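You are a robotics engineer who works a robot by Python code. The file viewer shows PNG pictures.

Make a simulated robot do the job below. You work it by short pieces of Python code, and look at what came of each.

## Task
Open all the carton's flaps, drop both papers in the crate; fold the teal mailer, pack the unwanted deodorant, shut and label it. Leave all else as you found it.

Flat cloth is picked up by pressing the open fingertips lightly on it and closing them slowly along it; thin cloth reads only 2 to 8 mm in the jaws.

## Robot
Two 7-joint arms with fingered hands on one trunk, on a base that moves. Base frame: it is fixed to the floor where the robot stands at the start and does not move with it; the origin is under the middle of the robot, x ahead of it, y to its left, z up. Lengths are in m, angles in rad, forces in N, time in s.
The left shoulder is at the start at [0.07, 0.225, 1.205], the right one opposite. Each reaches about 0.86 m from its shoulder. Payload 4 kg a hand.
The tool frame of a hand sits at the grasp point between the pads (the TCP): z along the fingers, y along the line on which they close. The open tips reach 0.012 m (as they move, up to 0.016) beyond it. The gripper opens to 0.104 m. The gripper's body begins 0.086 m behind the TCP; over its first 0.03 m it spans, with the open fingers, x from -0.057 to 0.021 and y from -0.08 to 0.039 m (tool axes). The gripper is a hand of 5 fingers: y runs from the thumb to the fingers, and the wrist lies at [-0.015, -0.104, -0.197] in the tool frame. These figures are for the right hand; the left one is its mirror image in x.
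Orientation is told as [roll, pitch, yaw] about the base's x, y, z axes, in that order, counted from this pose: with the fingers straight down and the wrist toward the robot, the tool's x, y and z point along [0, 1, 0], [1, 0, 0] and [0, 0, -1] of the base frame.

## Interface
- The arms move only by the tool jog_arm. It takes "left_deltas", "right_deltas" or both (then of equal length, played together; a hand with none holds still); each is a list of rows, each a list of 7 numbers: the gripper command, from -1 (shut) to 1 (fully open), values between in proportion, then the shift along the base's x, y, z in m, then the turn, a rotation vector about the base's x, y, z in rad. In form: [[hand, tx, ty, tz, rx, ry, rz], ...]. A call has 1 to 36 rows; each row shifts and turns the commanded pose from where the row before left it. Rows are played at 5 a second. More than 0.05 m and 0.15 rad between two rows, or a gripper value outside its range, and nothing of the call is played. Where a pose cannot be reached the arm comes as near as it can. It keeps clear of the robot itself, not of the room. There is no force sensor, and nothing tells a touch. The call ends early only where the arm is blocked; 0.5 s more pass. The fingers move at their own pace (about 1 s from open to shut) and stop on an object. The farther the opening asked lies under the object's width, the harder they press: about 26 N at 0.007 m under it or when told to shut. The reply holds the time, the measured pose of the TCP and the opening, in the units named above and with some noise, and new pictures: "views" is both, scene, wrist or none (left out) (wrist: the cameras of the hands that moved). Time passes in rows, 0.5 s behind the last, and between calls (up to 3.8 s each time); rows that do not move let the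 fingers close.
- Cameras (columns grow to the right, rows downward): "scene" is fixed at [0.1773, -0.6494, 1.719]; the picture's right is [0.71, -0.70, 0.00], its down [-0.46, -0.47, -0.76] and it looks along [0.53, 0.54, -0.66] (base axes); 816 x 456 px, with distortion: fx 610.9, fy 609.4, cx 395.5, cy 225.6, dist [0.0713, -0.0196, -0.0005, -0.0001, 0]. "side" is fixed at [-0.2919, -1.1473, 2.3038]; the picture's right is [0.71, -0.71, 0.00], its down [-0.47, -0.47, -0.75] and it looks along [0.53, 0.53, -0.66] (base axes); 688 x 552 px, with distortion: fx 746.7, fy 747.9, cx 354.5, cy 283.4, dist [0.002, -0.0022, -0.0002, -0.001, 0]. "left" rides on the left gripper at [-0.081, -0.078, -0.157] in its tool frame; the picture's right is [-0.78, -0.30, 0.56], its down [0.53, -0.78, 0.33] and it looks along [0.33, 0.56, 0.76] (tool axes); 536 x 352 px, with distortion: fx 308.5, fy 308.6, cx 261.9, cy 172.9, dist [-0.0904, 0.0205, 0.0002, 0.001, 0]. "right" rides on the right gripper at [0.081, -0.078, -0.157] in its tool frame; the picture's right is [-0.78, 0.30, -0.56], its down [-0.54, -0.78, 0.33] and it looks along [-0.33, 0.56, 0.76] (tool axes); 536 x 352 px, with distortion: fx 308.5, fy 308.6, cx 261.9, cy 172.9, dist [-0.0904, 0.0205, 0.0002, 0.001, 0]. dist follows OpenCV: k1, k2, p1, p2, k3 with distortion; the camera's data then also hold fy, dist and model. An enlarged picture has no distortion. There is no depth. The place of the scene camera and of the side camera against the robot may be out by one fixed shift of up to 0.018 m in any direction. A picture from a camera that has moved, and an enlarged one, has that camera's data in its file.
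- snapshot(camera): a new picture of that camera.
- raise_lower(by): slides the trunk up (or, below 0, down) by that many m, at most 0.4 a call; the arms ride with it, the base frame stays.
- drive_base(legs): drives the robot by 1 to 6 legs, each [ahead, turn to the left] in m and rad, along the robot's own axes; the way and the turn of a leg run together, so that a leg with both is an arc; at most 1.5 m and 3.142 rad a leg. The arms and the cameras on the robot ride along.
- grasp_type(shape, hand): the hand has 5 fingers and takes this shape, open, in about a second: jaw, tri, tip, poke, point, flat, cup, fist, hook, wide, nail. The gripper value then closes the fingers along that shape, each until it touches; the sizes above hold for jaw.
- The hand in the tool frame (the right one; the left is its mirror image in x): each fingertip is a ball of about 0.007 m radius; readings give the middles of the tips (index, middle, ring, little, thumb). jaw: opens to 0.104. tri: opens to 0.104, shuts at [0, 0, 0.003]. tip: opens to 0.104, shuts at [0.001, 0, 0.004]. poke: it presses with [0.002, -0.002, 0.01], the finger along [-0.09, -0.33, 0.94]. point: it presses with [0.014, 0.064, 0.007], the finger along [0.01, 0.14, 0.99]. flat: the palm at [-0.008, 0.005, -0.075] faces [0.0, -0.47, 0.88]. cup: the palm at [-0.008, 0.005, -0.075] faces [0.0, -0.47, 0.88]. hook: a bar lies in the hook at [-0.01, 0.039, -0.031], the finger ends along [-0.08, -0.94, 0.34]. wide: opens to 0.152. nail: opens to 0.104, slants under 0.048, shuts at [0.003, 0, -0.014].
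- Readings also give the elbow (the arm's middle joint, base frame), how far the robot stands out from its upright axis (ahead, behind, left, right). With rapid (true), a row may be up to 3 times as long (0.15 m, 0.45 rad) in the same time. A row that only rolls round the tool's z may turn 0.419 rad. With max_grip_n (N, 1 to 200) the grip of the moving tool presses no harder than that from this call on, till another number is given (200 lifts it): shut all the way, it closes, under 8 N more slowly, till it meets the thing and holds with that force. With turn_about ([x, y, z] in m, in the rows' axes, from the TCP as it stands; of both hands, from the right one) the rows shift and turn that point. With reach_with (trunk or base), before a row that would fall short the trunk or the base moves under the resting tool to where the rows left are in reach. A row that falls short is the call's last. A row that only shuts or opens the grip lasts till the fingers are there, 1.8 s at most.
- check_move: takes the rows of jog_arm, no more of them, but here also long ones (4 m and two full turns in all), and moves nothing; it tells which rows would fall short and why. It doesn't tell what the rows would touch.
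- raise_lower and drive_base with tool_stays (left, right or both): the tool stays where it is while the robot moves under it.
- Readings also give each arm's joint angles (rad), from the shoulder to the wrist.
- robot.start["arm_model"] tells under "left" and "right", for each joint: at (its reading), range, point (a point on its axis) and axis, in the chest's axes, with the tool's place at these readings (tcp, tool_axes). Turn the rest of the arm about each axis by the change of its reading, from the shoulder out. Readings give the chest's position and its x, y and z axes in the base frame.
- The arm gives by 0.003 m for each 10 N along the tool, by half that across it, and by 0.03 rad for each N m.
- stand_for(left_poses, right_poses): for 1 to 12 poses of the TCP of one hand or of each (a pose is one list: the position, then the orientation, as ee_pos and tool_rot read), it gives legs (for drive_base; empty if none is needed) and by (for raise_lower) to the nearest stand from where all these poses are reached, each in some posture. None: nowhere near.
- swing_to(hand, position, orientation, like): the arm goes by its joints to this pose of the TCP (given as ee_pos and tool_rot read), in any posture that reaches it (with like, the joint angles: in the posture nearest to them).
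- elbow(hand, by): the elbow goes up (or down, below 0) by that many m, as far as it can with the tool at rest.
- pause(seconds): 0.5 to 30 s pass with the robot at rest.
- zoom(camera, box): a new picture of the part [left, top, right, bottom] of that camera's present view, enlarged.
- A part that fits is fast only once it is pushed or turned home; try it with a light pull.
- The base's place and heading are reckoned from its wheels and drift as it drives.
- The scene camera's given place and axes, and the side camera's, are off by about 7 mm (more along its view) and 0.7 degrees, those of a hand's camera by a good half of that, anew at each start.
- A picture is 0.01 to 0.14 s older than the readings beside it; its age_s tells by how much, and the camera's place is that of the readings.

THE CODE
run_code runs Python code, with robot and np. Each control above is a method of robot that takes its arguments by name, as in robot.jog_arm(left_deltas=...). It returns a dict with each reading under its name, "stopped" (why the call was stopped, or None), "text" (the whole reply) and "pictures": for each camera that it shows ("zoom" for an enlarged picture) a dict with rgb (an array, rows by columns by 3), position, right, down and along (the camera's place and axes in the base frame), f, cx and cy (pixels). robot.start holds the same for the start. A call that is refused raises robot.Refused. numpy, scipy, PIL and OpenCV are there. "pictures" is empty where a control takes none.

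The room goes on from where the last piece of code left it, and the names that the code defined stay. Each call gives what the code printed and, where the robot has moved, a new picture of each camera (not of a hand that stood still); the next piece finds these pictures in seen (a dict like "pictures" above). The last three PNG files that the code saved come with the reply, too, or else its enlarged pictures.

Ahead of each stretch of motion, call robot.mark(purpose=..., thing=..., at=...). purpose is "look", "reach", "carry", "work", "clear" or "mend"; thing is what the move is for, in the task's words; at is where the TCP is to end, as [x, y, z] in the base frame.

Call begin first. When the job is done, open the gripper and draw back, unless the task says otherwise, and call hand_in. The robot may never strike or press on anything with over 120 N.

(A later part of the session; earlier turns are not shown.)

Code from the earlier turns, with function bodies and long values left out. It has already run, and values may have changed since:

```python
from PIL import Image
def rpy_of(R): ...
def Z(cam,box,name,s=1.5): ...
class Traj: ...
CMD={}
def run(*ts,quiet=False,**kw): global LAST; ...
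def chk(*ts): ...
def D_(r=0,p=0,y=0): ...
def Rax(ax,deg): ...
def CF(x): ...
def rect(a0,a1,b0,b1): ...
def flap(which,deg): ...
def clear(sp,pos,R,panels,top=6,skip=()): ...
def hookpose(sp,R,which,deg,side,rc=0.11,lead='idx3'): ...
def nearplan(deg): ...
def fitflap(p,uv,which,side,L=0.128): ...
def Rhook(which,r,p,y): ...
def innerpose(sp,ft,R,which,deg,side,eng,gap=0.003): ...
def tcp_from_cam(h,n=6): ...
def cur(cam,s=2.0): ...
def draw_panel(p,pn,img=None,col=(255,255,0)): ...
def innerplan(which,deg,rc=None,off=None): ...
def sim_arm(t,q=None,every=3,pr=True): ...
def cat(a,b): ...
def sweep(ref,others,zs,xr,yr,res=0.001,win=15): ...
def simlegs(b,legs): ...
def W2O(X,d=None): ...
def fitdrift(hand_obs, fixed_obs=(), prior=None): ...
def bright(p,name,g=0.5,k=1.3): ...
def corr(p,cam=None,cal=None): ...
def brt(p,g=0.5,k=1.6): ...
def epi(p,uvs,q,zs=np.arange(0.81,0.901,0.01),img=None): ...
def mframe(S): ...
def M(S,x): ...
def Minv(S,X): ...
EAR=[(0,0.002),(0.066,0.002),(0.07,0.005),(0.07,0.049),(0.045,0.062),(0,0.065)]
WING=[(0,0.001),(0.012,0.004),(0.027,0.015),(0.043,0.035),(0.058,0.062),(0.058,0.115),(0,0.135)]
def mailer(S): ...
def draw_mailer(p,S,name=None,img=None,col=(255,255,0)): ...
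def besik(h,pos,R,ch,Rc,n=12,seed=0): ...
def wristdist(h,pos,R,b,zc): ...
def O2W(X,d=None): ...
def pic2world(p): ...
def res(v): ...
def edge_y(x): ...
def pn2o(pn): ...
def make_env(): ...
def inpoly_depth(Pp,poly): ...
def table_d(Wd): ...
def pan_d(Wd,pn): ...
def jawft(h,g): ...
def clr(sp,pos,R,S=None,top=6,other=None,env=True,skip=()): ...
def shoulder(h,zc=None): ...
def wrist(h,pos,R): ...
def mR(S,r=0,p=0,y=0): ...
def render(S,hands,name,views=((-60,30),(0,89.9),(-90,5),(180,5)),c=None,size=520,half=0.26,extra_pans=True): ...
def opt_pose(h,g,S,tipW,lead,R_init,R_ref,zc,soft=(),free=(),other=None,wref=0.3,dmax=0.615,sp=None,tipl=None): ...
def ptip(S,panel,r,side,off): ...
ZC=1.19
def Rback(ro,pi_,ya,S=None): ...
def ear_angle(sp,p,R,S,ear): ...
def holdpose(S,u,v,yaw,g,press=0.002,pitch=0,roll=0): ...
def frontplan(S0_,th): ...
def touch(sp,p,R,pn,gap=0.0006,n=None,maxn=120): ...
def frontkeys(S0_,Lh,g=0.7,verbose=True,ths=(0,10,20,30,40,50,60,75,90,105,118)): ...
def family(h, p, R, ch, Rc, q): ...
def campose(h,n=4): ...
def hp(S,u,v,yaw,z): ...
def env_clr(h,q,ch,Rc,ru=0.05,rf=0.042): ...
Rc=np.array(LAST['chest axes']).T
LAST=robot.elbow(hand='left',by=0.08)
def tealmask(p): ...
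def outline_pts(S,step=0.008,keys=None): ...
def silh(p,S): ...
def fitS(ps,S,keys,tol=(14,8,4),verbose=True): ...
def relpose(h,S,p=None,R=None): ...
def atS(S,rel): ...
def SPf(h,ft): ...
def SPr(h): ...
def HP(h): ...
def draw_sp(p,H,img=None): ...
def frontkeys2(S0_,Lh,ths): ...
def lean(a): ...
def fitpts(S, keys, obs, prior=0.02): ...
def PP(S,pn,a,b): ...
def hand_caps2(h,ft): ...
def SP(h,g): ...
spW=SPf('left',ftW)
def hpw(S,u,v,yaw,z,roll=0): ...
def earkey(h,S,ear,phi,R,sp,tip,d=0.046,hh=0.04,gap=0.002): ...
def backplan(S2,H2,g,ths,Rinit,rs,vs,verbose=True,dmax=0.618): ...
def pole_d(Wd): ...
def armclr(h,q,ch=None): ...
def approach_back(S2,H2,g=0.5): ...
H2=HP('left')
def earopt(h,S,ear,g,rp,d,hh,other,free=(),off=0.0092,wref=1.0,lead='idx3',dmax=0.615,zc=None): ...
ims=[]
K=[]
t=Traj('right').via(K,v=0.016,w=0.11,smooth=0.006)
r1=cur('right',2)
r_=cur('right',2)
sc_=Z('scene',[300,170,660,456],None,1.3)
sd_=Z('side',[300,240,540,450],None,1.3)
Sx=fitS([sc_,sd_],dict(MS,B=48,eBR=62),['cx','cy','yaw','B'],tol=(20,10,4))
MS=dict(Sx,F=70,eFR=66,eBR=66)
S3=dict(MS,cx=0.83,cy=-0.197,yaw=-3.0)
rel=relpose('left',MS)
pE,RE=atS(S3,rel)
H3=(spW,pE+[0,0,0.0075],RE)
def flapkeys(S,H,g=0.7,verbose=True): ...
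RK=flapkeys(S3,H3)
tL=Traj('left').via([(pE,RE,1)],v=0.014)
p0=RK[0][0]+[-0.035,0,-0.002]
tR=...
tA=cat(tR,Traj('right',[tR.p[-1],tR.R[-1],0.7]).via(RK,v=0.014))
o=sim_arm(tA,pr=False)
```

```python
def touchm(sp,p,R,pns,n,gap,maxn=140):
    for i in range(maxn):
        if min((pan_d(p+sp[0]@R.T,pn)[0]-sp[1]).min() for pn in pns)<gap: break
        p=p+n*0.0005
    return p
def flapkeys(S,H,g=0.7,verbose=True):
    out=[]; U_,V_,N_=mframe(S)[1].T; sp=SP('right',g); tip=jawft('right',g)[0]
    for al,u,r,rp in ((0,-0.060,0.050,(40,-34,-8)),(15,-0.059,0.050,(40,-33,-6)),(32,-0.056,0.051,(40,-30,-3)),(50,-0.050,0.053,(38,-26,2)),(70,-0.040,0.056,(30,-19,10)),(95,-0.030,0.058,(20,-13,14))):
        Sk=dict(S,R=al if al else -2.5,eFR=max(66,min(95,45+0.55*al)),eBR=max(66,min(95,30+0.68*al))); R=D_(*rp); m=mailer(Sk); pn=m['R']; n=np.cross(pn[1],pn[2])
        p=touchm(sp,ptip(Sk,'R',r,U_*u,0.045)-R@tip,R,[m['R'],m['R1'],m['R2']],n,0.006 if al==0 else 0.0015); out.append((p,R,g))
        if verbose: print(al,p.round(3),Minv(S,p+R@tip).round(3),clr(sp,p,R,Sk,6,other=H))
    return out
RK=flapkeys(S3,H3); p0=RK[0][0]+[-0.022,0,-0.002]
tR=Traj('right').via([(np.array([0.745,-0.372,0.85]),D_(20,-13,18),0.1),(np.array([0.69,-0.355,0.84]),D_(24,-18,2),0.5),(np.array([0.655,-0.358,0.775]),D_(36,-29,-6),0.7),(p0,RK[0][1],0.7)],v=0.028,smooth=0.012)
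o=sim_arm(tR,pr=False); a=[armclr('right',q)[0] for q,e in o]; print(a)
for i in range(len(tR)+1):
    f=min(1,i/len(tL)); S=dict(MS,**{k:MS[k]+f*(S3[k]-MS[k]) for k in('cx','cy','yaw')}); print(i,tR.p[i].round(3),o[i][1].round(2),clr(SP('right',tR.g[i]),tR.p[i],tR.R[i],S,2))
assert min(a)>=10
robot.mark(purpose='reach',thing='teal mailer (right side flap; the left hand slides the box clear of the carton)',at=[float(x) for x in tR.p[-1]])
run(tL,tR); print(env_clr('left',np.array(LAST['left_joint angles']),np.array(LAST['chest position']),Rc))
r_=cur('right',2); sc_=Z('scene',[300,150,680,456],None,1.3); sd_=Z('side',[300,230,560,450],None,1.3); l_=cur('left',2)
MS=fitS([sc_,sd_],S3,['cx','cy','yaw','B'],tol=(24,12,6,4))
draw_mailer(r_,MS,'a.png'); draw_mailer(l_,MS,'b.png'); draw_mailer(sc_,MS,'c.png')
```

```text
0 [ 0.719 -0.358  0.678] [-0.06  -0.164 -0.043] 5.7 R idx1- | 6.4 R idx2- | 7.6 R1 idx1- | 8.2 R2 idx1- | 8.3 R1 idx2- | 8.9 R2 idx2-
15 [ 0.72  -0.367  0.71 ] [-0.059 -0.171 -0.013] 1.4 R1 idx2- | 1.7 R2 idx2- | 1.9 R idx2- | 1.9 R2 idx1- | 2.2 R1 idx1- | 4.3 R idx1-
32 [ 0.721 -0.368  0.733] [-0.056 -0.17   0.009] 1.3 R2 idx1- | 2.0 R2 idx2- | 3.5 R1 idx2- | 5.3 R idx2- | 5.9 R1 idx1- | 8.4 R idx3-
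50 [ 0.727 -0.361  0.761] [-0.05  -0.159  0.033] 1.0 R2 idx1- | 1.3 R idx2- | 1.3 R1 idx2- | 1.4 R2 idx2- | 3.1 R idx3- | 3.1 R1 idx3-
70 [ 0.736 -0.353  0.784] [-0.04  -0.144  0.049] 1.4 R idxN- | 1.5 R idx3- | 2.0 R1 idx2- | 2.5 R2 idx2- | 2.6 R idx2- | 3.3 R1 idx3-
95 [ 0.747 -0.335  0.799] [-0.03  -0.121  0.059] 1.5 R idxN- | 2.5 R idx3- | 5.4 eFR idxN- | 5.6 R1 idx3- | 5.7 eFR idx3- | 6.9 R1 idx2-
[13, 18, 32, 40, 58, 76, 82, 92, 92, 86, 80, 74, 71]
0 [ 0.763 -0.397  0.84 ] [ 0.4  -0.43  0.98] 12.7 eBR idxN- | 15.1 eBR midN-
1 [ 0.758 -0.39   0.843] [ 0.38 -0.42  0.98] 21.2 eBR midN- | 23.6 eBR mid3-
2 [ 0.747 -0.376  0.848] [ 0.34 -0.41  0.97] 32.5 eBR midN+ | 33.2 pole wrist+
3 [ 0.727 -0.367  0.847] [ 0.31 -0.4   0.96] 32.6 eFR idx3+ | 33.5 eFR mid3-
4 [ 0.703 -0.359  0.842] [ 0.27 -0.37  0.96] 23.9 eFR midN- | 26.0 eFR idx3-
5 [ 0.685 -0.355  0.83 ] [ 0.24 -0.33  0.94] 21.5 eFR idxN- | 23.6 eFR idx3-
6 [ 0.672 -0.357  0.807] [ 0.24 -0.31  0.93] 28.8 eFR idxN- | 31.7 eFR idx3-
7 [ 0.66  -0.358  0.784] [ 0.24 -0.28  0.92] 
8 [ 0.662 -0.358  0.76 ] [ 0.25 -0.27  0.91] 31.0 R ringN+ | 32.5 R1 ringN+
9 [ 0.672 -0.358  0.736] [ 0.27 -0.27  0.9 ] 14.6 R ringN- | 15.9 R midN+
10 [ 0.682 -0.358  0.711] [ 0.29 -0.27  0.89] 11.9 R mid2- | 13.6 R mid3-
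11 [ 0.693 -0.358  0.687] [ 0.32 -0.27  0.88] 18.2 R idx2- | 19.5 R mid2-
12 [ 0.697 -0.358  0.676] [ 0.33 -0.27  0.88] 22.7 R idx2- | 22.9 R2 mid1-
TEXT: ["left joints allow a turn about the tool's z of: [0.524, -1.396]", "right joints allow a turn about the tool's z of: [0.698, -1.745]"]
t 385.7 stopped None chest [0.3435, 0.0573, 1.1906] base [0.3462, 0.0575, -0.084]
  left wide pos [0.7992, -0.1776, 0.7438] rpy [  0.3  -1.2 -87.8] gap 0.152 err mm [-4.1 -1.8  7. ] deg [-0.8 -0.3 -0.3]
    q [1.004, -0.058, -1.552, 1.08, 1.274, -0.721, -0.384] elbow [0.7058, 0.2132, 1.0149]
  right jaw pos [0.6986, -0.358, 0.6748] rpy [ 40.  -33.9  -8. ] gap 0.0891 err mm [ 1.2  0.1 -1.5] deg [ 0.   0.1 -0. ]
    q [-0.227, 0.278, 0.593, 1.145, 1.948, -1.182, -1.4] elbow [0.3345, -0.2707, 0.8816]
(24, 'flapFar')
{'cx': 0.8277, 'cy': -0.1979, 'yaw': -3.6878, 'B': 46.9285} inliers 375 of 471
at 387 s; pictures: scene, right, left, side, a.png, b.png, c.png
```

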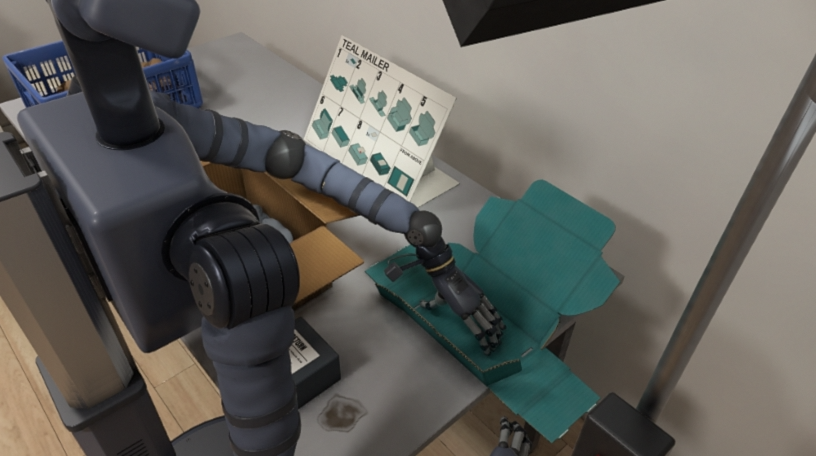

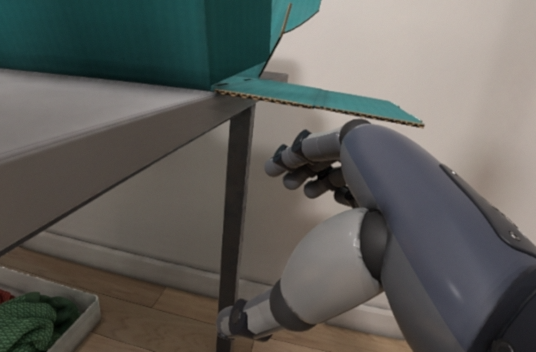

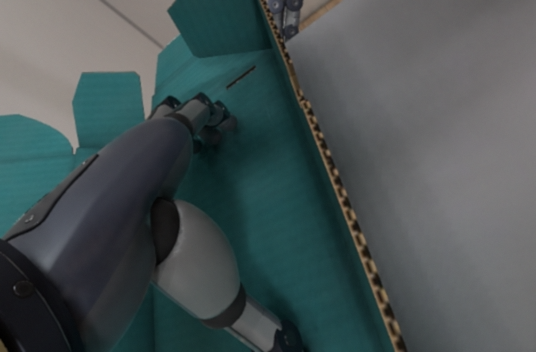

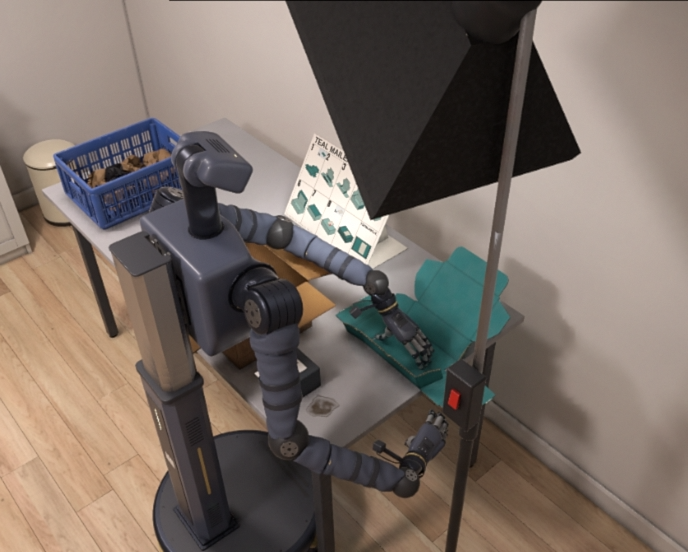

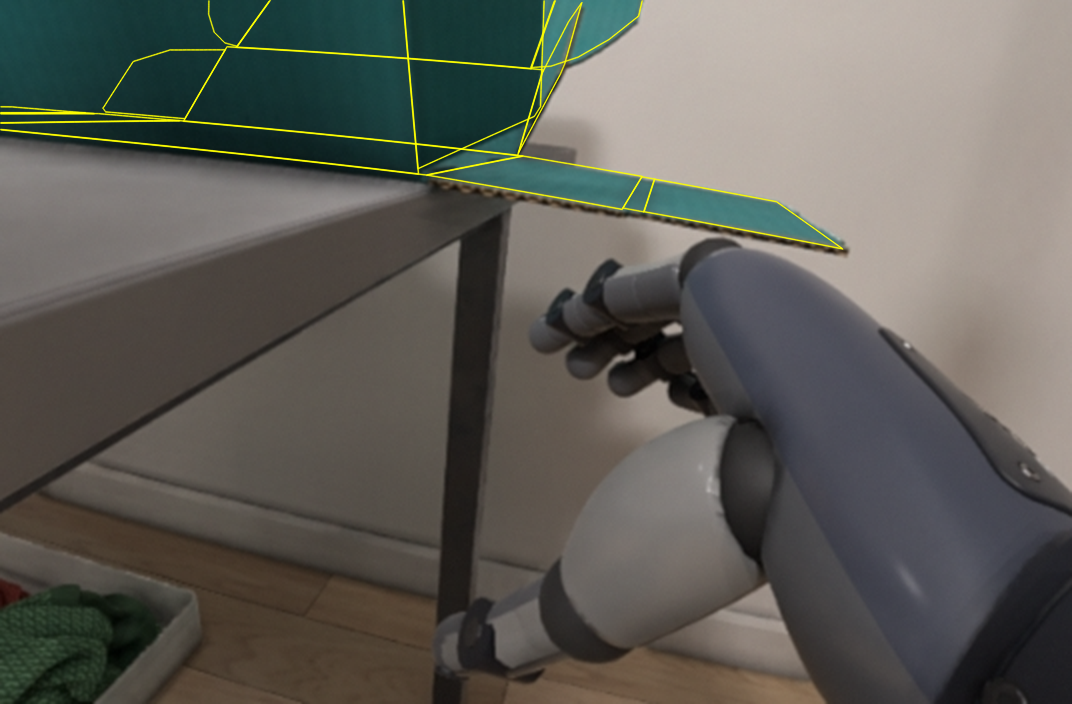

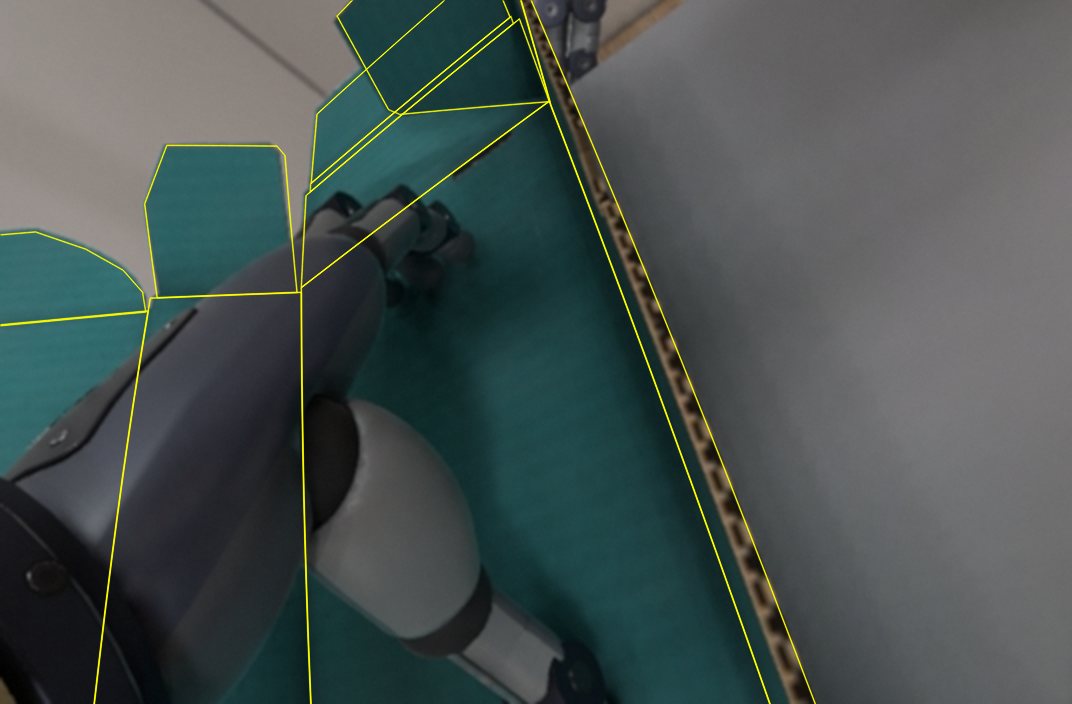

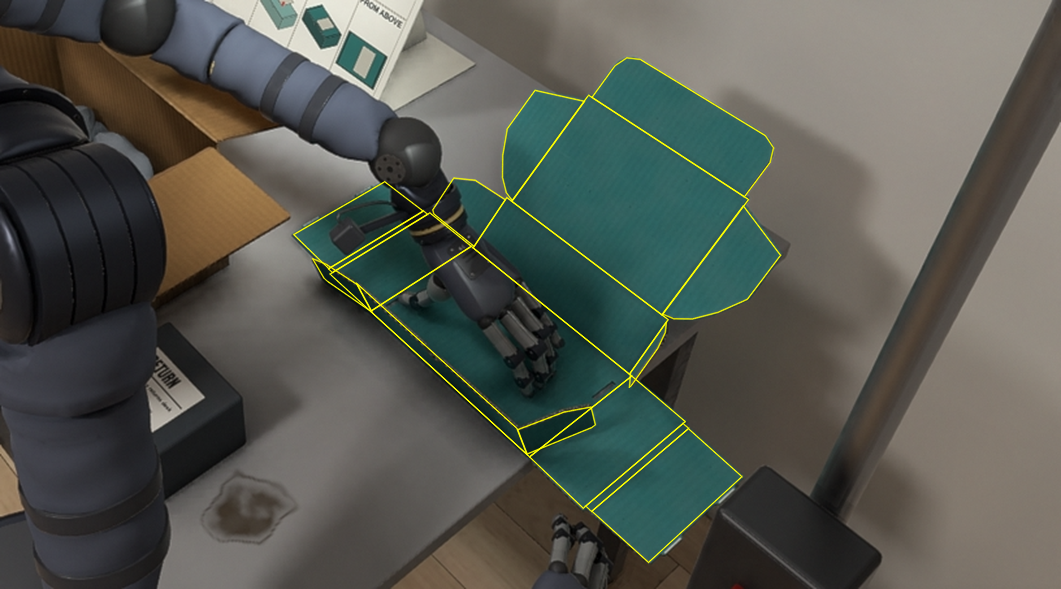

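```python
MS['F']=71.5; H3=HP('left'); RK=flapkeys(MS,H3,verbose=False)
t=Traj('right').via(RK,v=0.014,smooth=0.006); a=[armclr('right',q)[0] for q,e in sim_arm(t,pr=False)]; print(len(t),min(a)); assert min(a)>15
robot.mark(purpose='work',thing='teal mailer (raise the right side wall)',at=[float(x) for x in t.p[-1]])
run(t); r1=cur('right',2); l1=cur('left',2); s1=Z('scene',[400,270,640,456],None,1.3)
robot.mark(purpose='clear',thing='teal mailer (right side wall)',at=[float(x) for x in RK[4][0]+[-0.045,-0.005,0.075]])
t=Traj('right').via([(RK[4][0]+[-0.004,0,0.004],RK[5][1],0.7),(RK[3][0]+[-0.012,-0.008,0.012],RK[4][1],0.6),(RK[3][0]+[-0.045,0.0,0.05],D_(18,-12,10),0.4),(RK[4][0]+[-0.04,0.02,0.095],D_(8,-6,14),0.3)],v=0.022,smooth=0.008)
a=[armclr('right',q)[0] for q,e in sim_arm(t,pr=False)]; print(a); assert min(a)>12
run(t)
r_=cur('right',2); sc_=Z('scene',[300,150,680,456],None,1.3); l_=cur('left',2)
Sx=dict(MS,R=92,eFR=90,eBR=90); draw_mailer(l1,Sx,'a.png'); draw_mailer(s1,Sx,'b.png'); draw_mailer(r_,dict(MS,R=50,eFR=72,eBR=72),'c.png')
```

```text
13 23
TEXT: ["right joints allow a turn about the tool's z of: [1.92, -2.793]"]
t 390.4 stopped None chest [0.3441, 0.0574, 1.191] base [0.3462, 0.0575, -0.084]
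  right jaw pos [0.7427, -0.3355, 0.7997] rpy [ 19.9 -12.9  13.3] gap 0.0875 err mm [-0.3 -0.3  0.3] deg [-0.1  0.  -0.7]
    q [-0.295, 0.667, 0.321, 1.794, 1.431, -1.018, -0.525] elbow [0.3229, -0.3747, 0.9411]
[77, 68, 48, 23, 27, 48, 68, 71, 77, 91, 96]
TEXT: ["right joints allow a turn about the tool's z of: [1.396, -3.316]"]
t 393.9 stopped None chest [0.3443, 0.0577, 1.1915] base [0.3462, 0.0575, -0.084]
  right jaw pos [0.6938, -0.334, 0.8768] rpy [ 7.8 -5.8 14. ] gap 0.0668 err mm [ 1.7 -0.3 -1.9] deg [-0.3  0.2 -0. ]
    q [-0.527, 0.819, 0.513, 2.201, 1.211, -1.1, -0.155] elbow [0.2802, -0.4087, 0.9948]
at 394 s; pictures: scene, right, side, a.png, b.png, c.png
```

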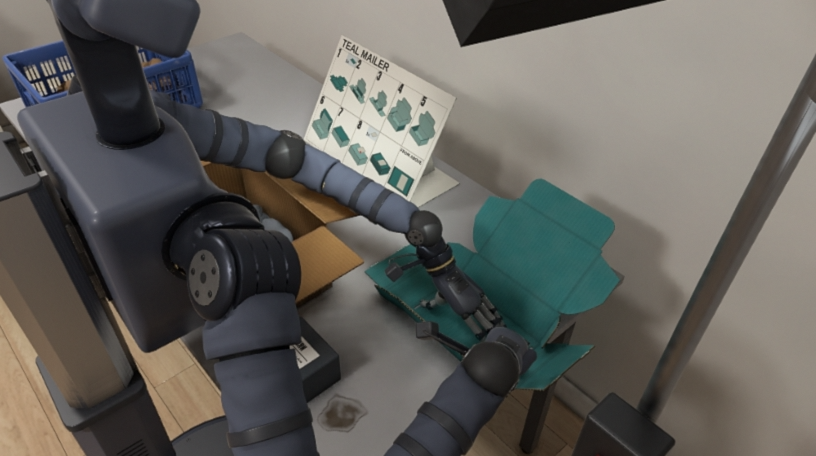

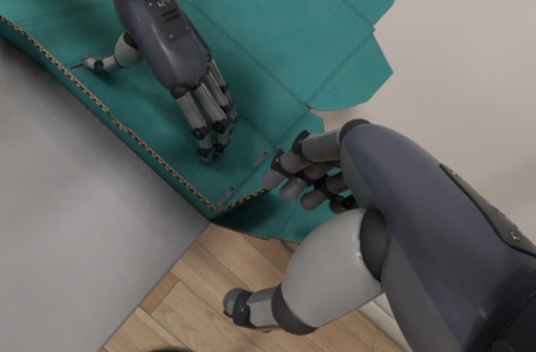

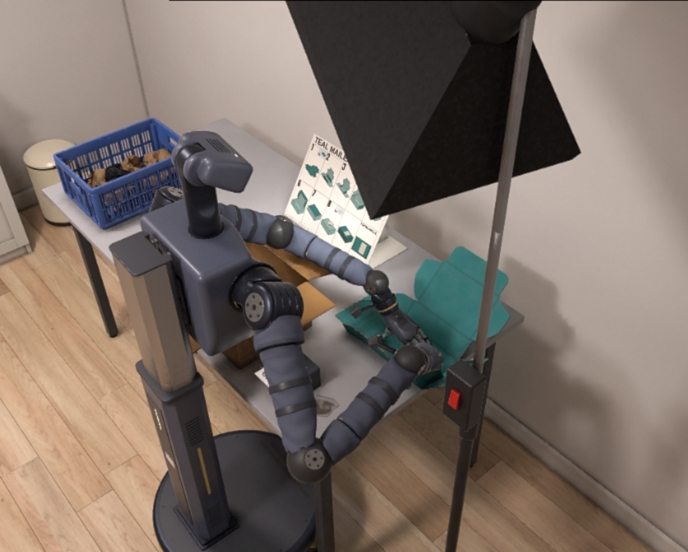

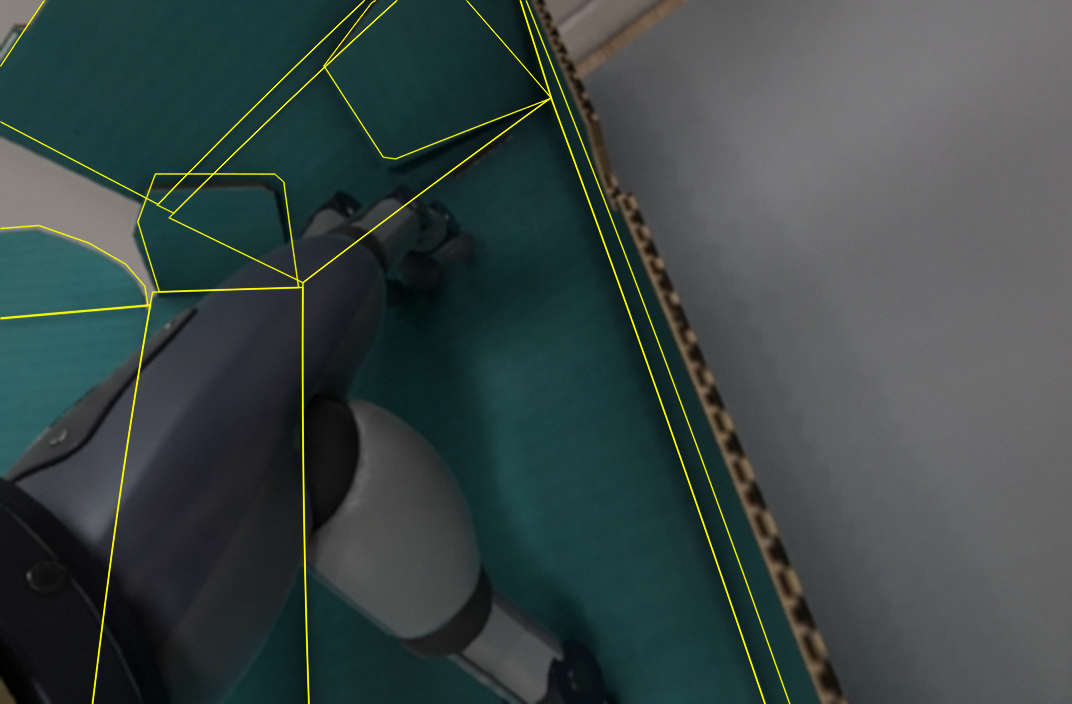

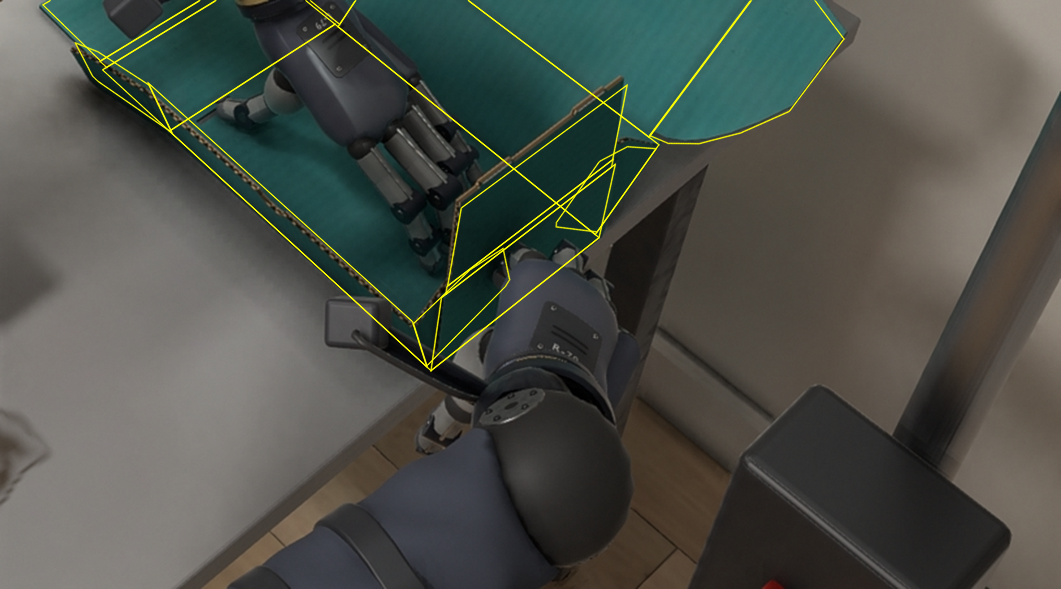

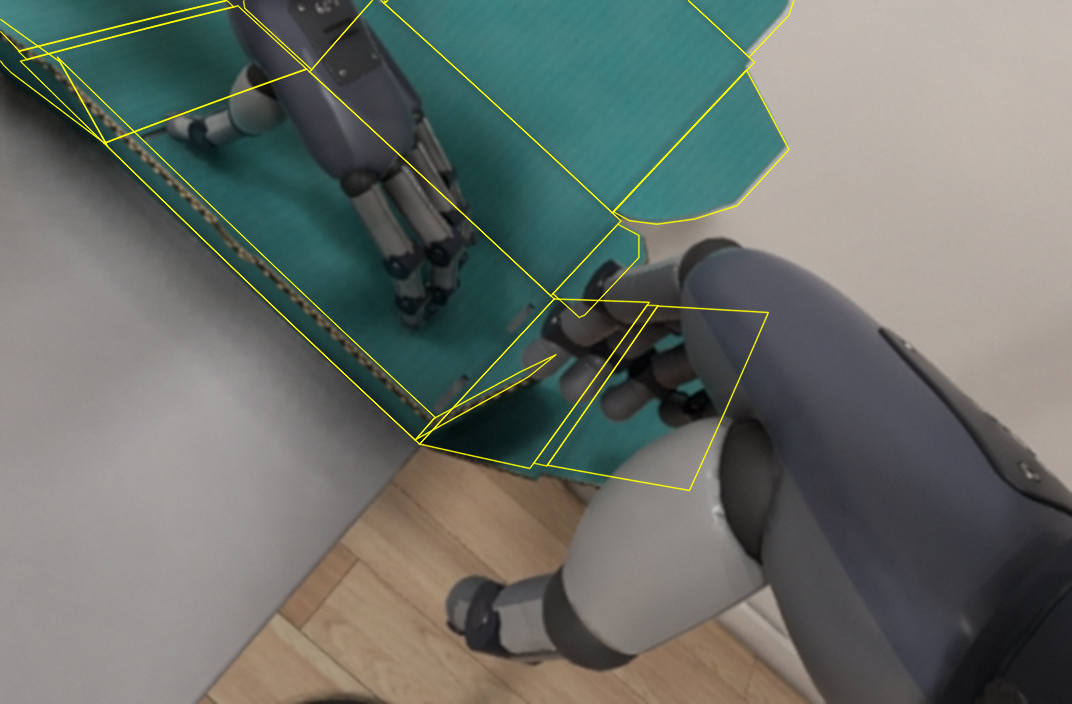

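```python
import inspect,time
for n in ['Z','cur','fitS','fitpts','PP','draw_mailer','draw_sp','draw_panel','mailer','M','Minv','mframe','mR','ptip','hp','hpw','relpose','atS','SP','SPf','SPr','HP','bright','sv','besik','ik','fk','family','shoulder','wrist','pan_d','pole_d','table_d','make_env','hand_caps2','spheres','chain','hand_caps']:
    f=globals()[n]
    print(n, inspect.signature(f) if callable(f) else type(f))
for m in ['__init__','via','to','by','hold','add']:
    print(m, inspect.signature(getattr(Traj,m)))
sc_=Z('scene',[300,150,680,456],'a.png',1.3)
sd_=Z('side',[300,230,560,450],'b.png',1.3)
print([ (k,) for k in mailer(MS).keys()] if isinstance(mailer(MS),dict) else type(mailer(MS)))
pn=mailer(MS); 
try:
    print(pn['F'])
except Exception as e: print(pn[0])
```

```text
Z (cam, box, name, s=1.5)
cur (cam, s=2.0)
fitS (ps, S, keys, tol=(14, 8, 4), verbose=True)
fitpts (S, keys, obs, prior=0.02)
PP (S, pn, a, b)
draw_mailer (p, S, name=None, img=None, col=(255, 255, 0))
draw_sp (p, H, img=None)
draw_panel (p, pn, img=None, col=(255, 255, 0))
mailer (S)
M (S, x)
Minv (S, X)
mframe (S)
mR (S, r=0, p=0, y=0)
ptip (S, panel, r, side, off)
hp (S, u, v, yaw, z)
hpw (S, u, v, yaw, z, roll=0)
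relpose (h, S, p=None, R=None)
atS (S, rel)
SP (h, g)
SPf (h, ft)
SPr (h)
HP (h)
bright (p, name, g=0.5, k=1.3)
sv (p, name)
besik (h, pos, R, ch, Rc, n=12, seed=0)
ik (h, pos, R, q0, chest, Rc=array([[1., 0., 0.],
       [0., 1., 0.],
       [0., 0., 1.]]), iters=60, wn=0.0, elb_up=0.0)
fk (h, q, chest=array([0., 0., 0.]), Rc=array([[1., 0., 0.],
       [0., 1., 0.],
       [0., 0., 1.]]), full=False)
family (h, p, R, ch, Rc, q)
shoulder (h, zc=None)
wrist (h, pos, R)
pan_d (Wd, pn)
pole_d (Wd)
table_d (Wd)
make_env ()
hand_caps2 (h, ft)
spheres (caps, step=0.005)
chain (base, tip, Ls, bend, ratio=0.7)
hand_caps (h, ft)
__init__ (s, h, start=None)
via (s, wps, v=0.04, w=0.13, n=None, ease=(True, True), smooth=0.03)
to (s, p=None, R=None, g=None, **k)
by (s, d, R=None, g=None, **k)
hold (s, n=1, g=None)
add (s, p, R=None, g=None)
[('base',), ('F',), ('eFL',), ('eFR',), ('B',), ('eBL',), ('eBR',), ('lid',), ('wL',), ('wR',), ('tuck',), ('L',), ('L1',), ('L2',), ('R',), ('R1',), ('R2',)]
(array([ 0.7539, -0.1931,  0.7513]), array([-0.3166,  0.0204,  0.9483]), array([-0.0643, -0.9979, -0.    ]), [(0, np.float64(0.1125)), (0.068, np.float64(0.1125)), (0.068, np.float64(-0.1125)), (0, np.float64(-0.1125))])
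at 394 s; pictures: a.png, b.png
```

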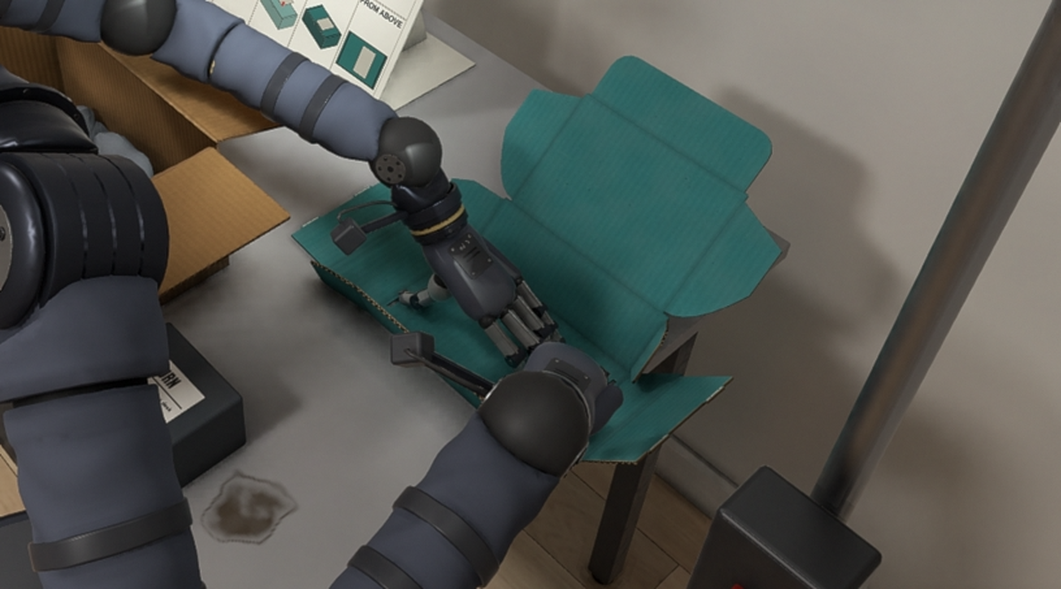

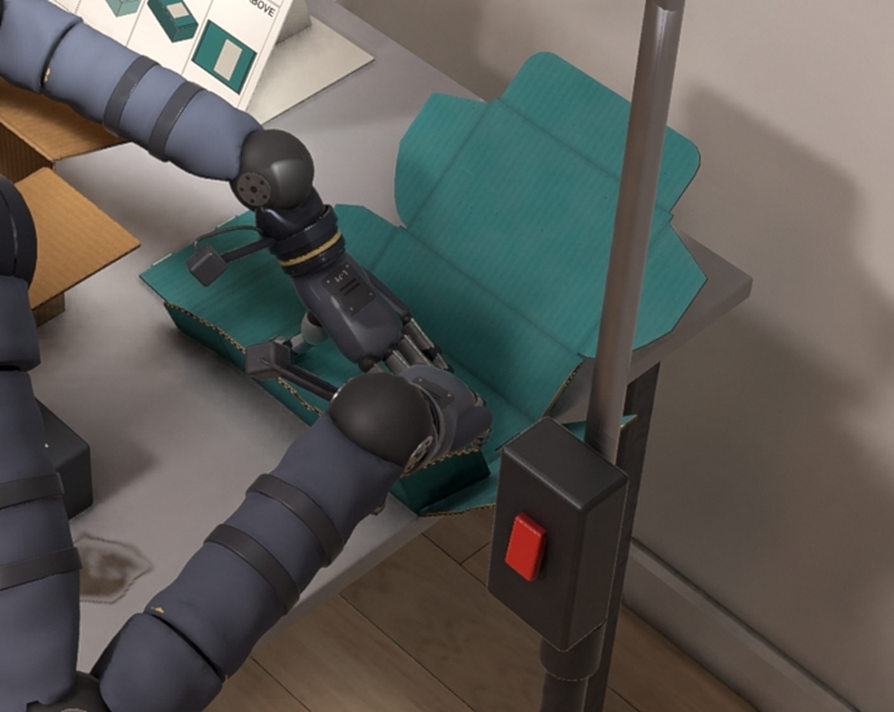

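```python
l1=cur('left'); r1=cur('right')
S=dict(MS); S.update(F=67,eFR=68,R=45)
a=draw_mailer(l1,S); b=draw_mailer(r1,S)
print(type(a))
try:
    Image.fromarray(np.hstack([np.array(a),np.array(b)])).save('a.png')
except Exception as e: print(e)
Z('side',[250,130,440,290],'b.png',1.5)
Z('scene',[0,0,816,456],'c.png',1.2)
```

```text
<class 'numpy.ndarray'>
at 394 s; pictures: b.png, c.png
```

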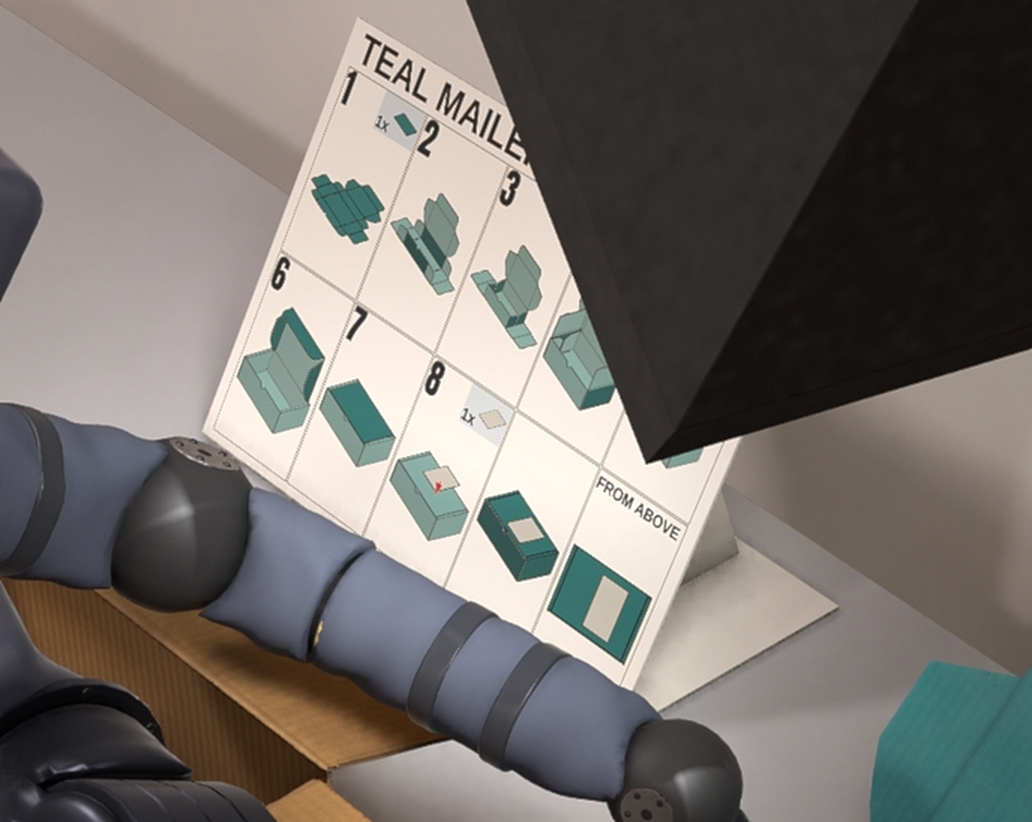

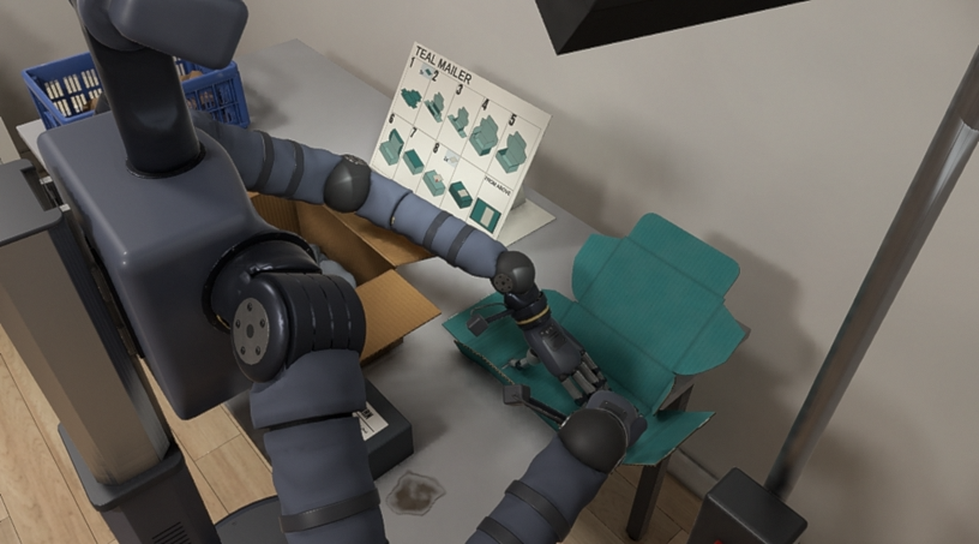

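```python
Image.fromarray(np.hstack([a,b])).save('a.png')
S=fitS([sc_,sd_],S,['F','B','lid','R'],tol=(10,6,4))
draw_mailer(sc_,S,'b.png'); draw_mailer(sd_,S,'c.png')
print(S)
```

```text
{'F': 70.5613, 'B': 47.9953, 'lid': -4.4711, 'R': 46.4699} inliers 322 of 473
{'cx': 0.8277047390719026, 'cy': -0.19788187806210222, 'yaw': -3.6878091127560886, 'z': 0.7513, 'roll': 0.0, 'pitch': 0.0, 'F': 70.56127017278266, 'B': 47.995324754078304, 'lid': -4.471104963772715, 'tuck': 0, 'wL': 0.0, 'wR': 0, 'eFL': -7, 'eFR': 68, 'eBL': 0.0, 'eBR': 66, 'L': 0.0, 'L1': 0.0, 'L2': 0.0, 'R': 46.46994629122266, 'R1': 0.0, 'R2': 0}
at 394 s; pictures: b.png, c.png
```

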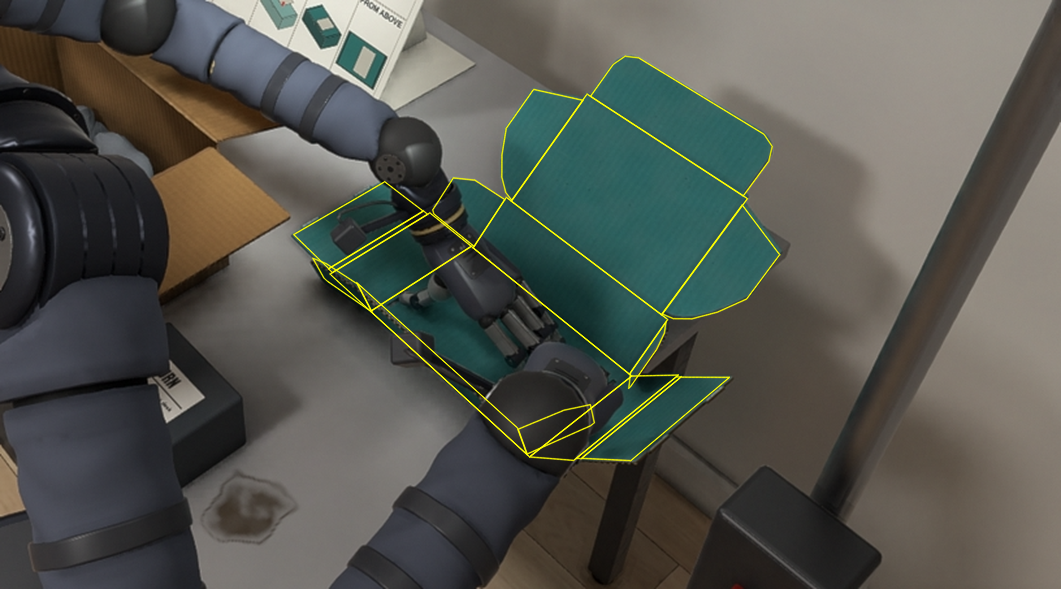

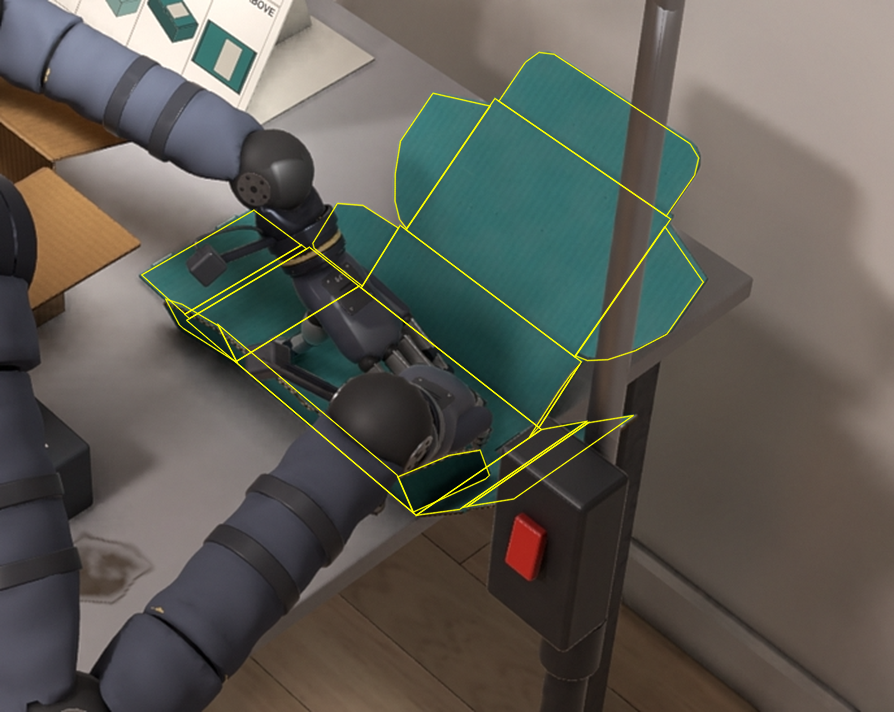

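View /tmp/a.png

```text
The path /tmp/a.png does not exist. Please provide a valid path.
```

```python
import os; print(os.getcwd())
MS.update(S); MS['F']=68
draw_mailer(l1,MS,'l.png'); draw_mailer(r1,MS,'r.png')
print(LAST.keys() if isinstance(LAST,dict) else type(LAST)); print(CMD)
print(EAR, WING)
for k,v in mailer(MS).items(): print(k, np.round(v[3],4).tolist())
```

```text
/workdir/runs/start0
dict_keys(['stopped', 'text', 'time_s', 'left_ee_pos', 'left_tool_rot', 'left_finger_gap', 'left_shape', 'left_fingertips', 'left_joint angles', 'left_elbow', 'right_ee_pos', 'right_tool_rot', 'right_finger_gap', 'right_shape', 'right_fingertips', 'right_joint angles', 'right_elbow', "right joints allow a turn about the tool's z of", 'trunk travel left (down, up)', 'robot x, y, heading', 'stands out', 'chest position', 'chest axes', 'pictures'])
{'left': [array([ 0.8033, -0.1758,  0.7368]), array([[ 0.999 ,  0.0449,  0.0003],
       [ 0.0449, -0.999 , -0.007 ],
       [ 0.    ,  0.007 , -1.    ]]), np.float64(1.0)], 'right': [array([ 0.6921, -0.3337,  0.8787]), array([[-0.2537,  0.965 ,  0.0668],
       [ 0.9573,  0.2406,  0.1601],
       [ 0.1384,  0.1045, -0.9848]]), np.float64(0.29999999999999993)]}
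[(0, 0.002), (0.066, 0.002), (0.07, 0.005), (0.07, 0.049), (0.045, 0.062), (0, 0.065)] [(0, 0.001), (0.012, 0.004), (0.027, 0.015), (0.043, 0.035), (0.058, 0.062), (0.058, 0.115), (0, 0.135)]
base [[-0.074, -0.1155], [0.074, -0.1155], [0.074, 0.1155], [-0.074, 0.1155]]
F [[0.0, 0.1125], [0.068, 0.1125], [0.068, -0.1125], [0.0, -0.1125]]
eFL [[0.0, 0.002], [0.066, 0.002], [0.07, 0.005], [0.07, 0.049], [0.045, 0.062], [0.0, 0.065]]
eFR [[0.0, -0.002], [0.066, -0.002], [0.07, -0.005], [0.07, -0.049], [0.045, -0.062], [0.0, -0.065]]
B [[0.0, -0.1125], [0.068, -0.1125], [0.068, 0.1125], [0.0, 0.1125]]
eBL [[0.0, -0.002], [0.066, -0.002], [0.07, -0.005], [0.07, -0.049], [0.045, -0.062], [0.0, -0.065]]
eBR [[0.0, 0.002], [0.066, 0.002], [0.07, 0.005], [0.07, 0.049], [0.045, 0.062], [0.0, 0.065]]
lid [[0.0, -0.105], [0.143, -0.105], [0.143, 0.105], [0.0, 0.105]]
wL [[0.0, -0.001], [0.012, -0.004], [0.027, -0.015], [0.043, -0.035], [0.058, -0.062], [0.058, -0.115], [0.0, -0.135]]
wR [[0.0, 0.001], [0.012, 0.004], [0.027, 0.015], [0.043, 0.035], [0.058, 0.062], [0.058, 0.115], [0.0, 0.135]]
tuck [[0.0, -0.1], [0.042, -0.1], [0.056, -0.094], [0.062, -0.08], [0.062, 0.08], [0.056, 0.094], [0.042, 0.1], [0.0, 0.1]]
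L [[0.0, 0.074], [0.068, 0.074], [0.068, -0.074], [0.0, -0.074]]
L1 [[0.0, 0.0705], [0.007, 0.0705], [0.007, -0.0705], [0.0, -0.0705]]
L2 [[0.0, 0.07], [0.065, 0.068], [0.065, -0.068], [0.0, -0.07]]
R [[0.0, -0.074], [0.068, -0.074], [0.068, 0.074], [0.0, 0.074]]
R1 [[0.0, -0.0705], [0.007, -0.0705], [0.007, 0.0705], [0.0, 0.0705]]
R2 [[0.0, -0.07], [0.065, -0.068], [0.065, 0.068], [0.0, 0.07]]
at 394 s; pictures: l.png, r.png
```

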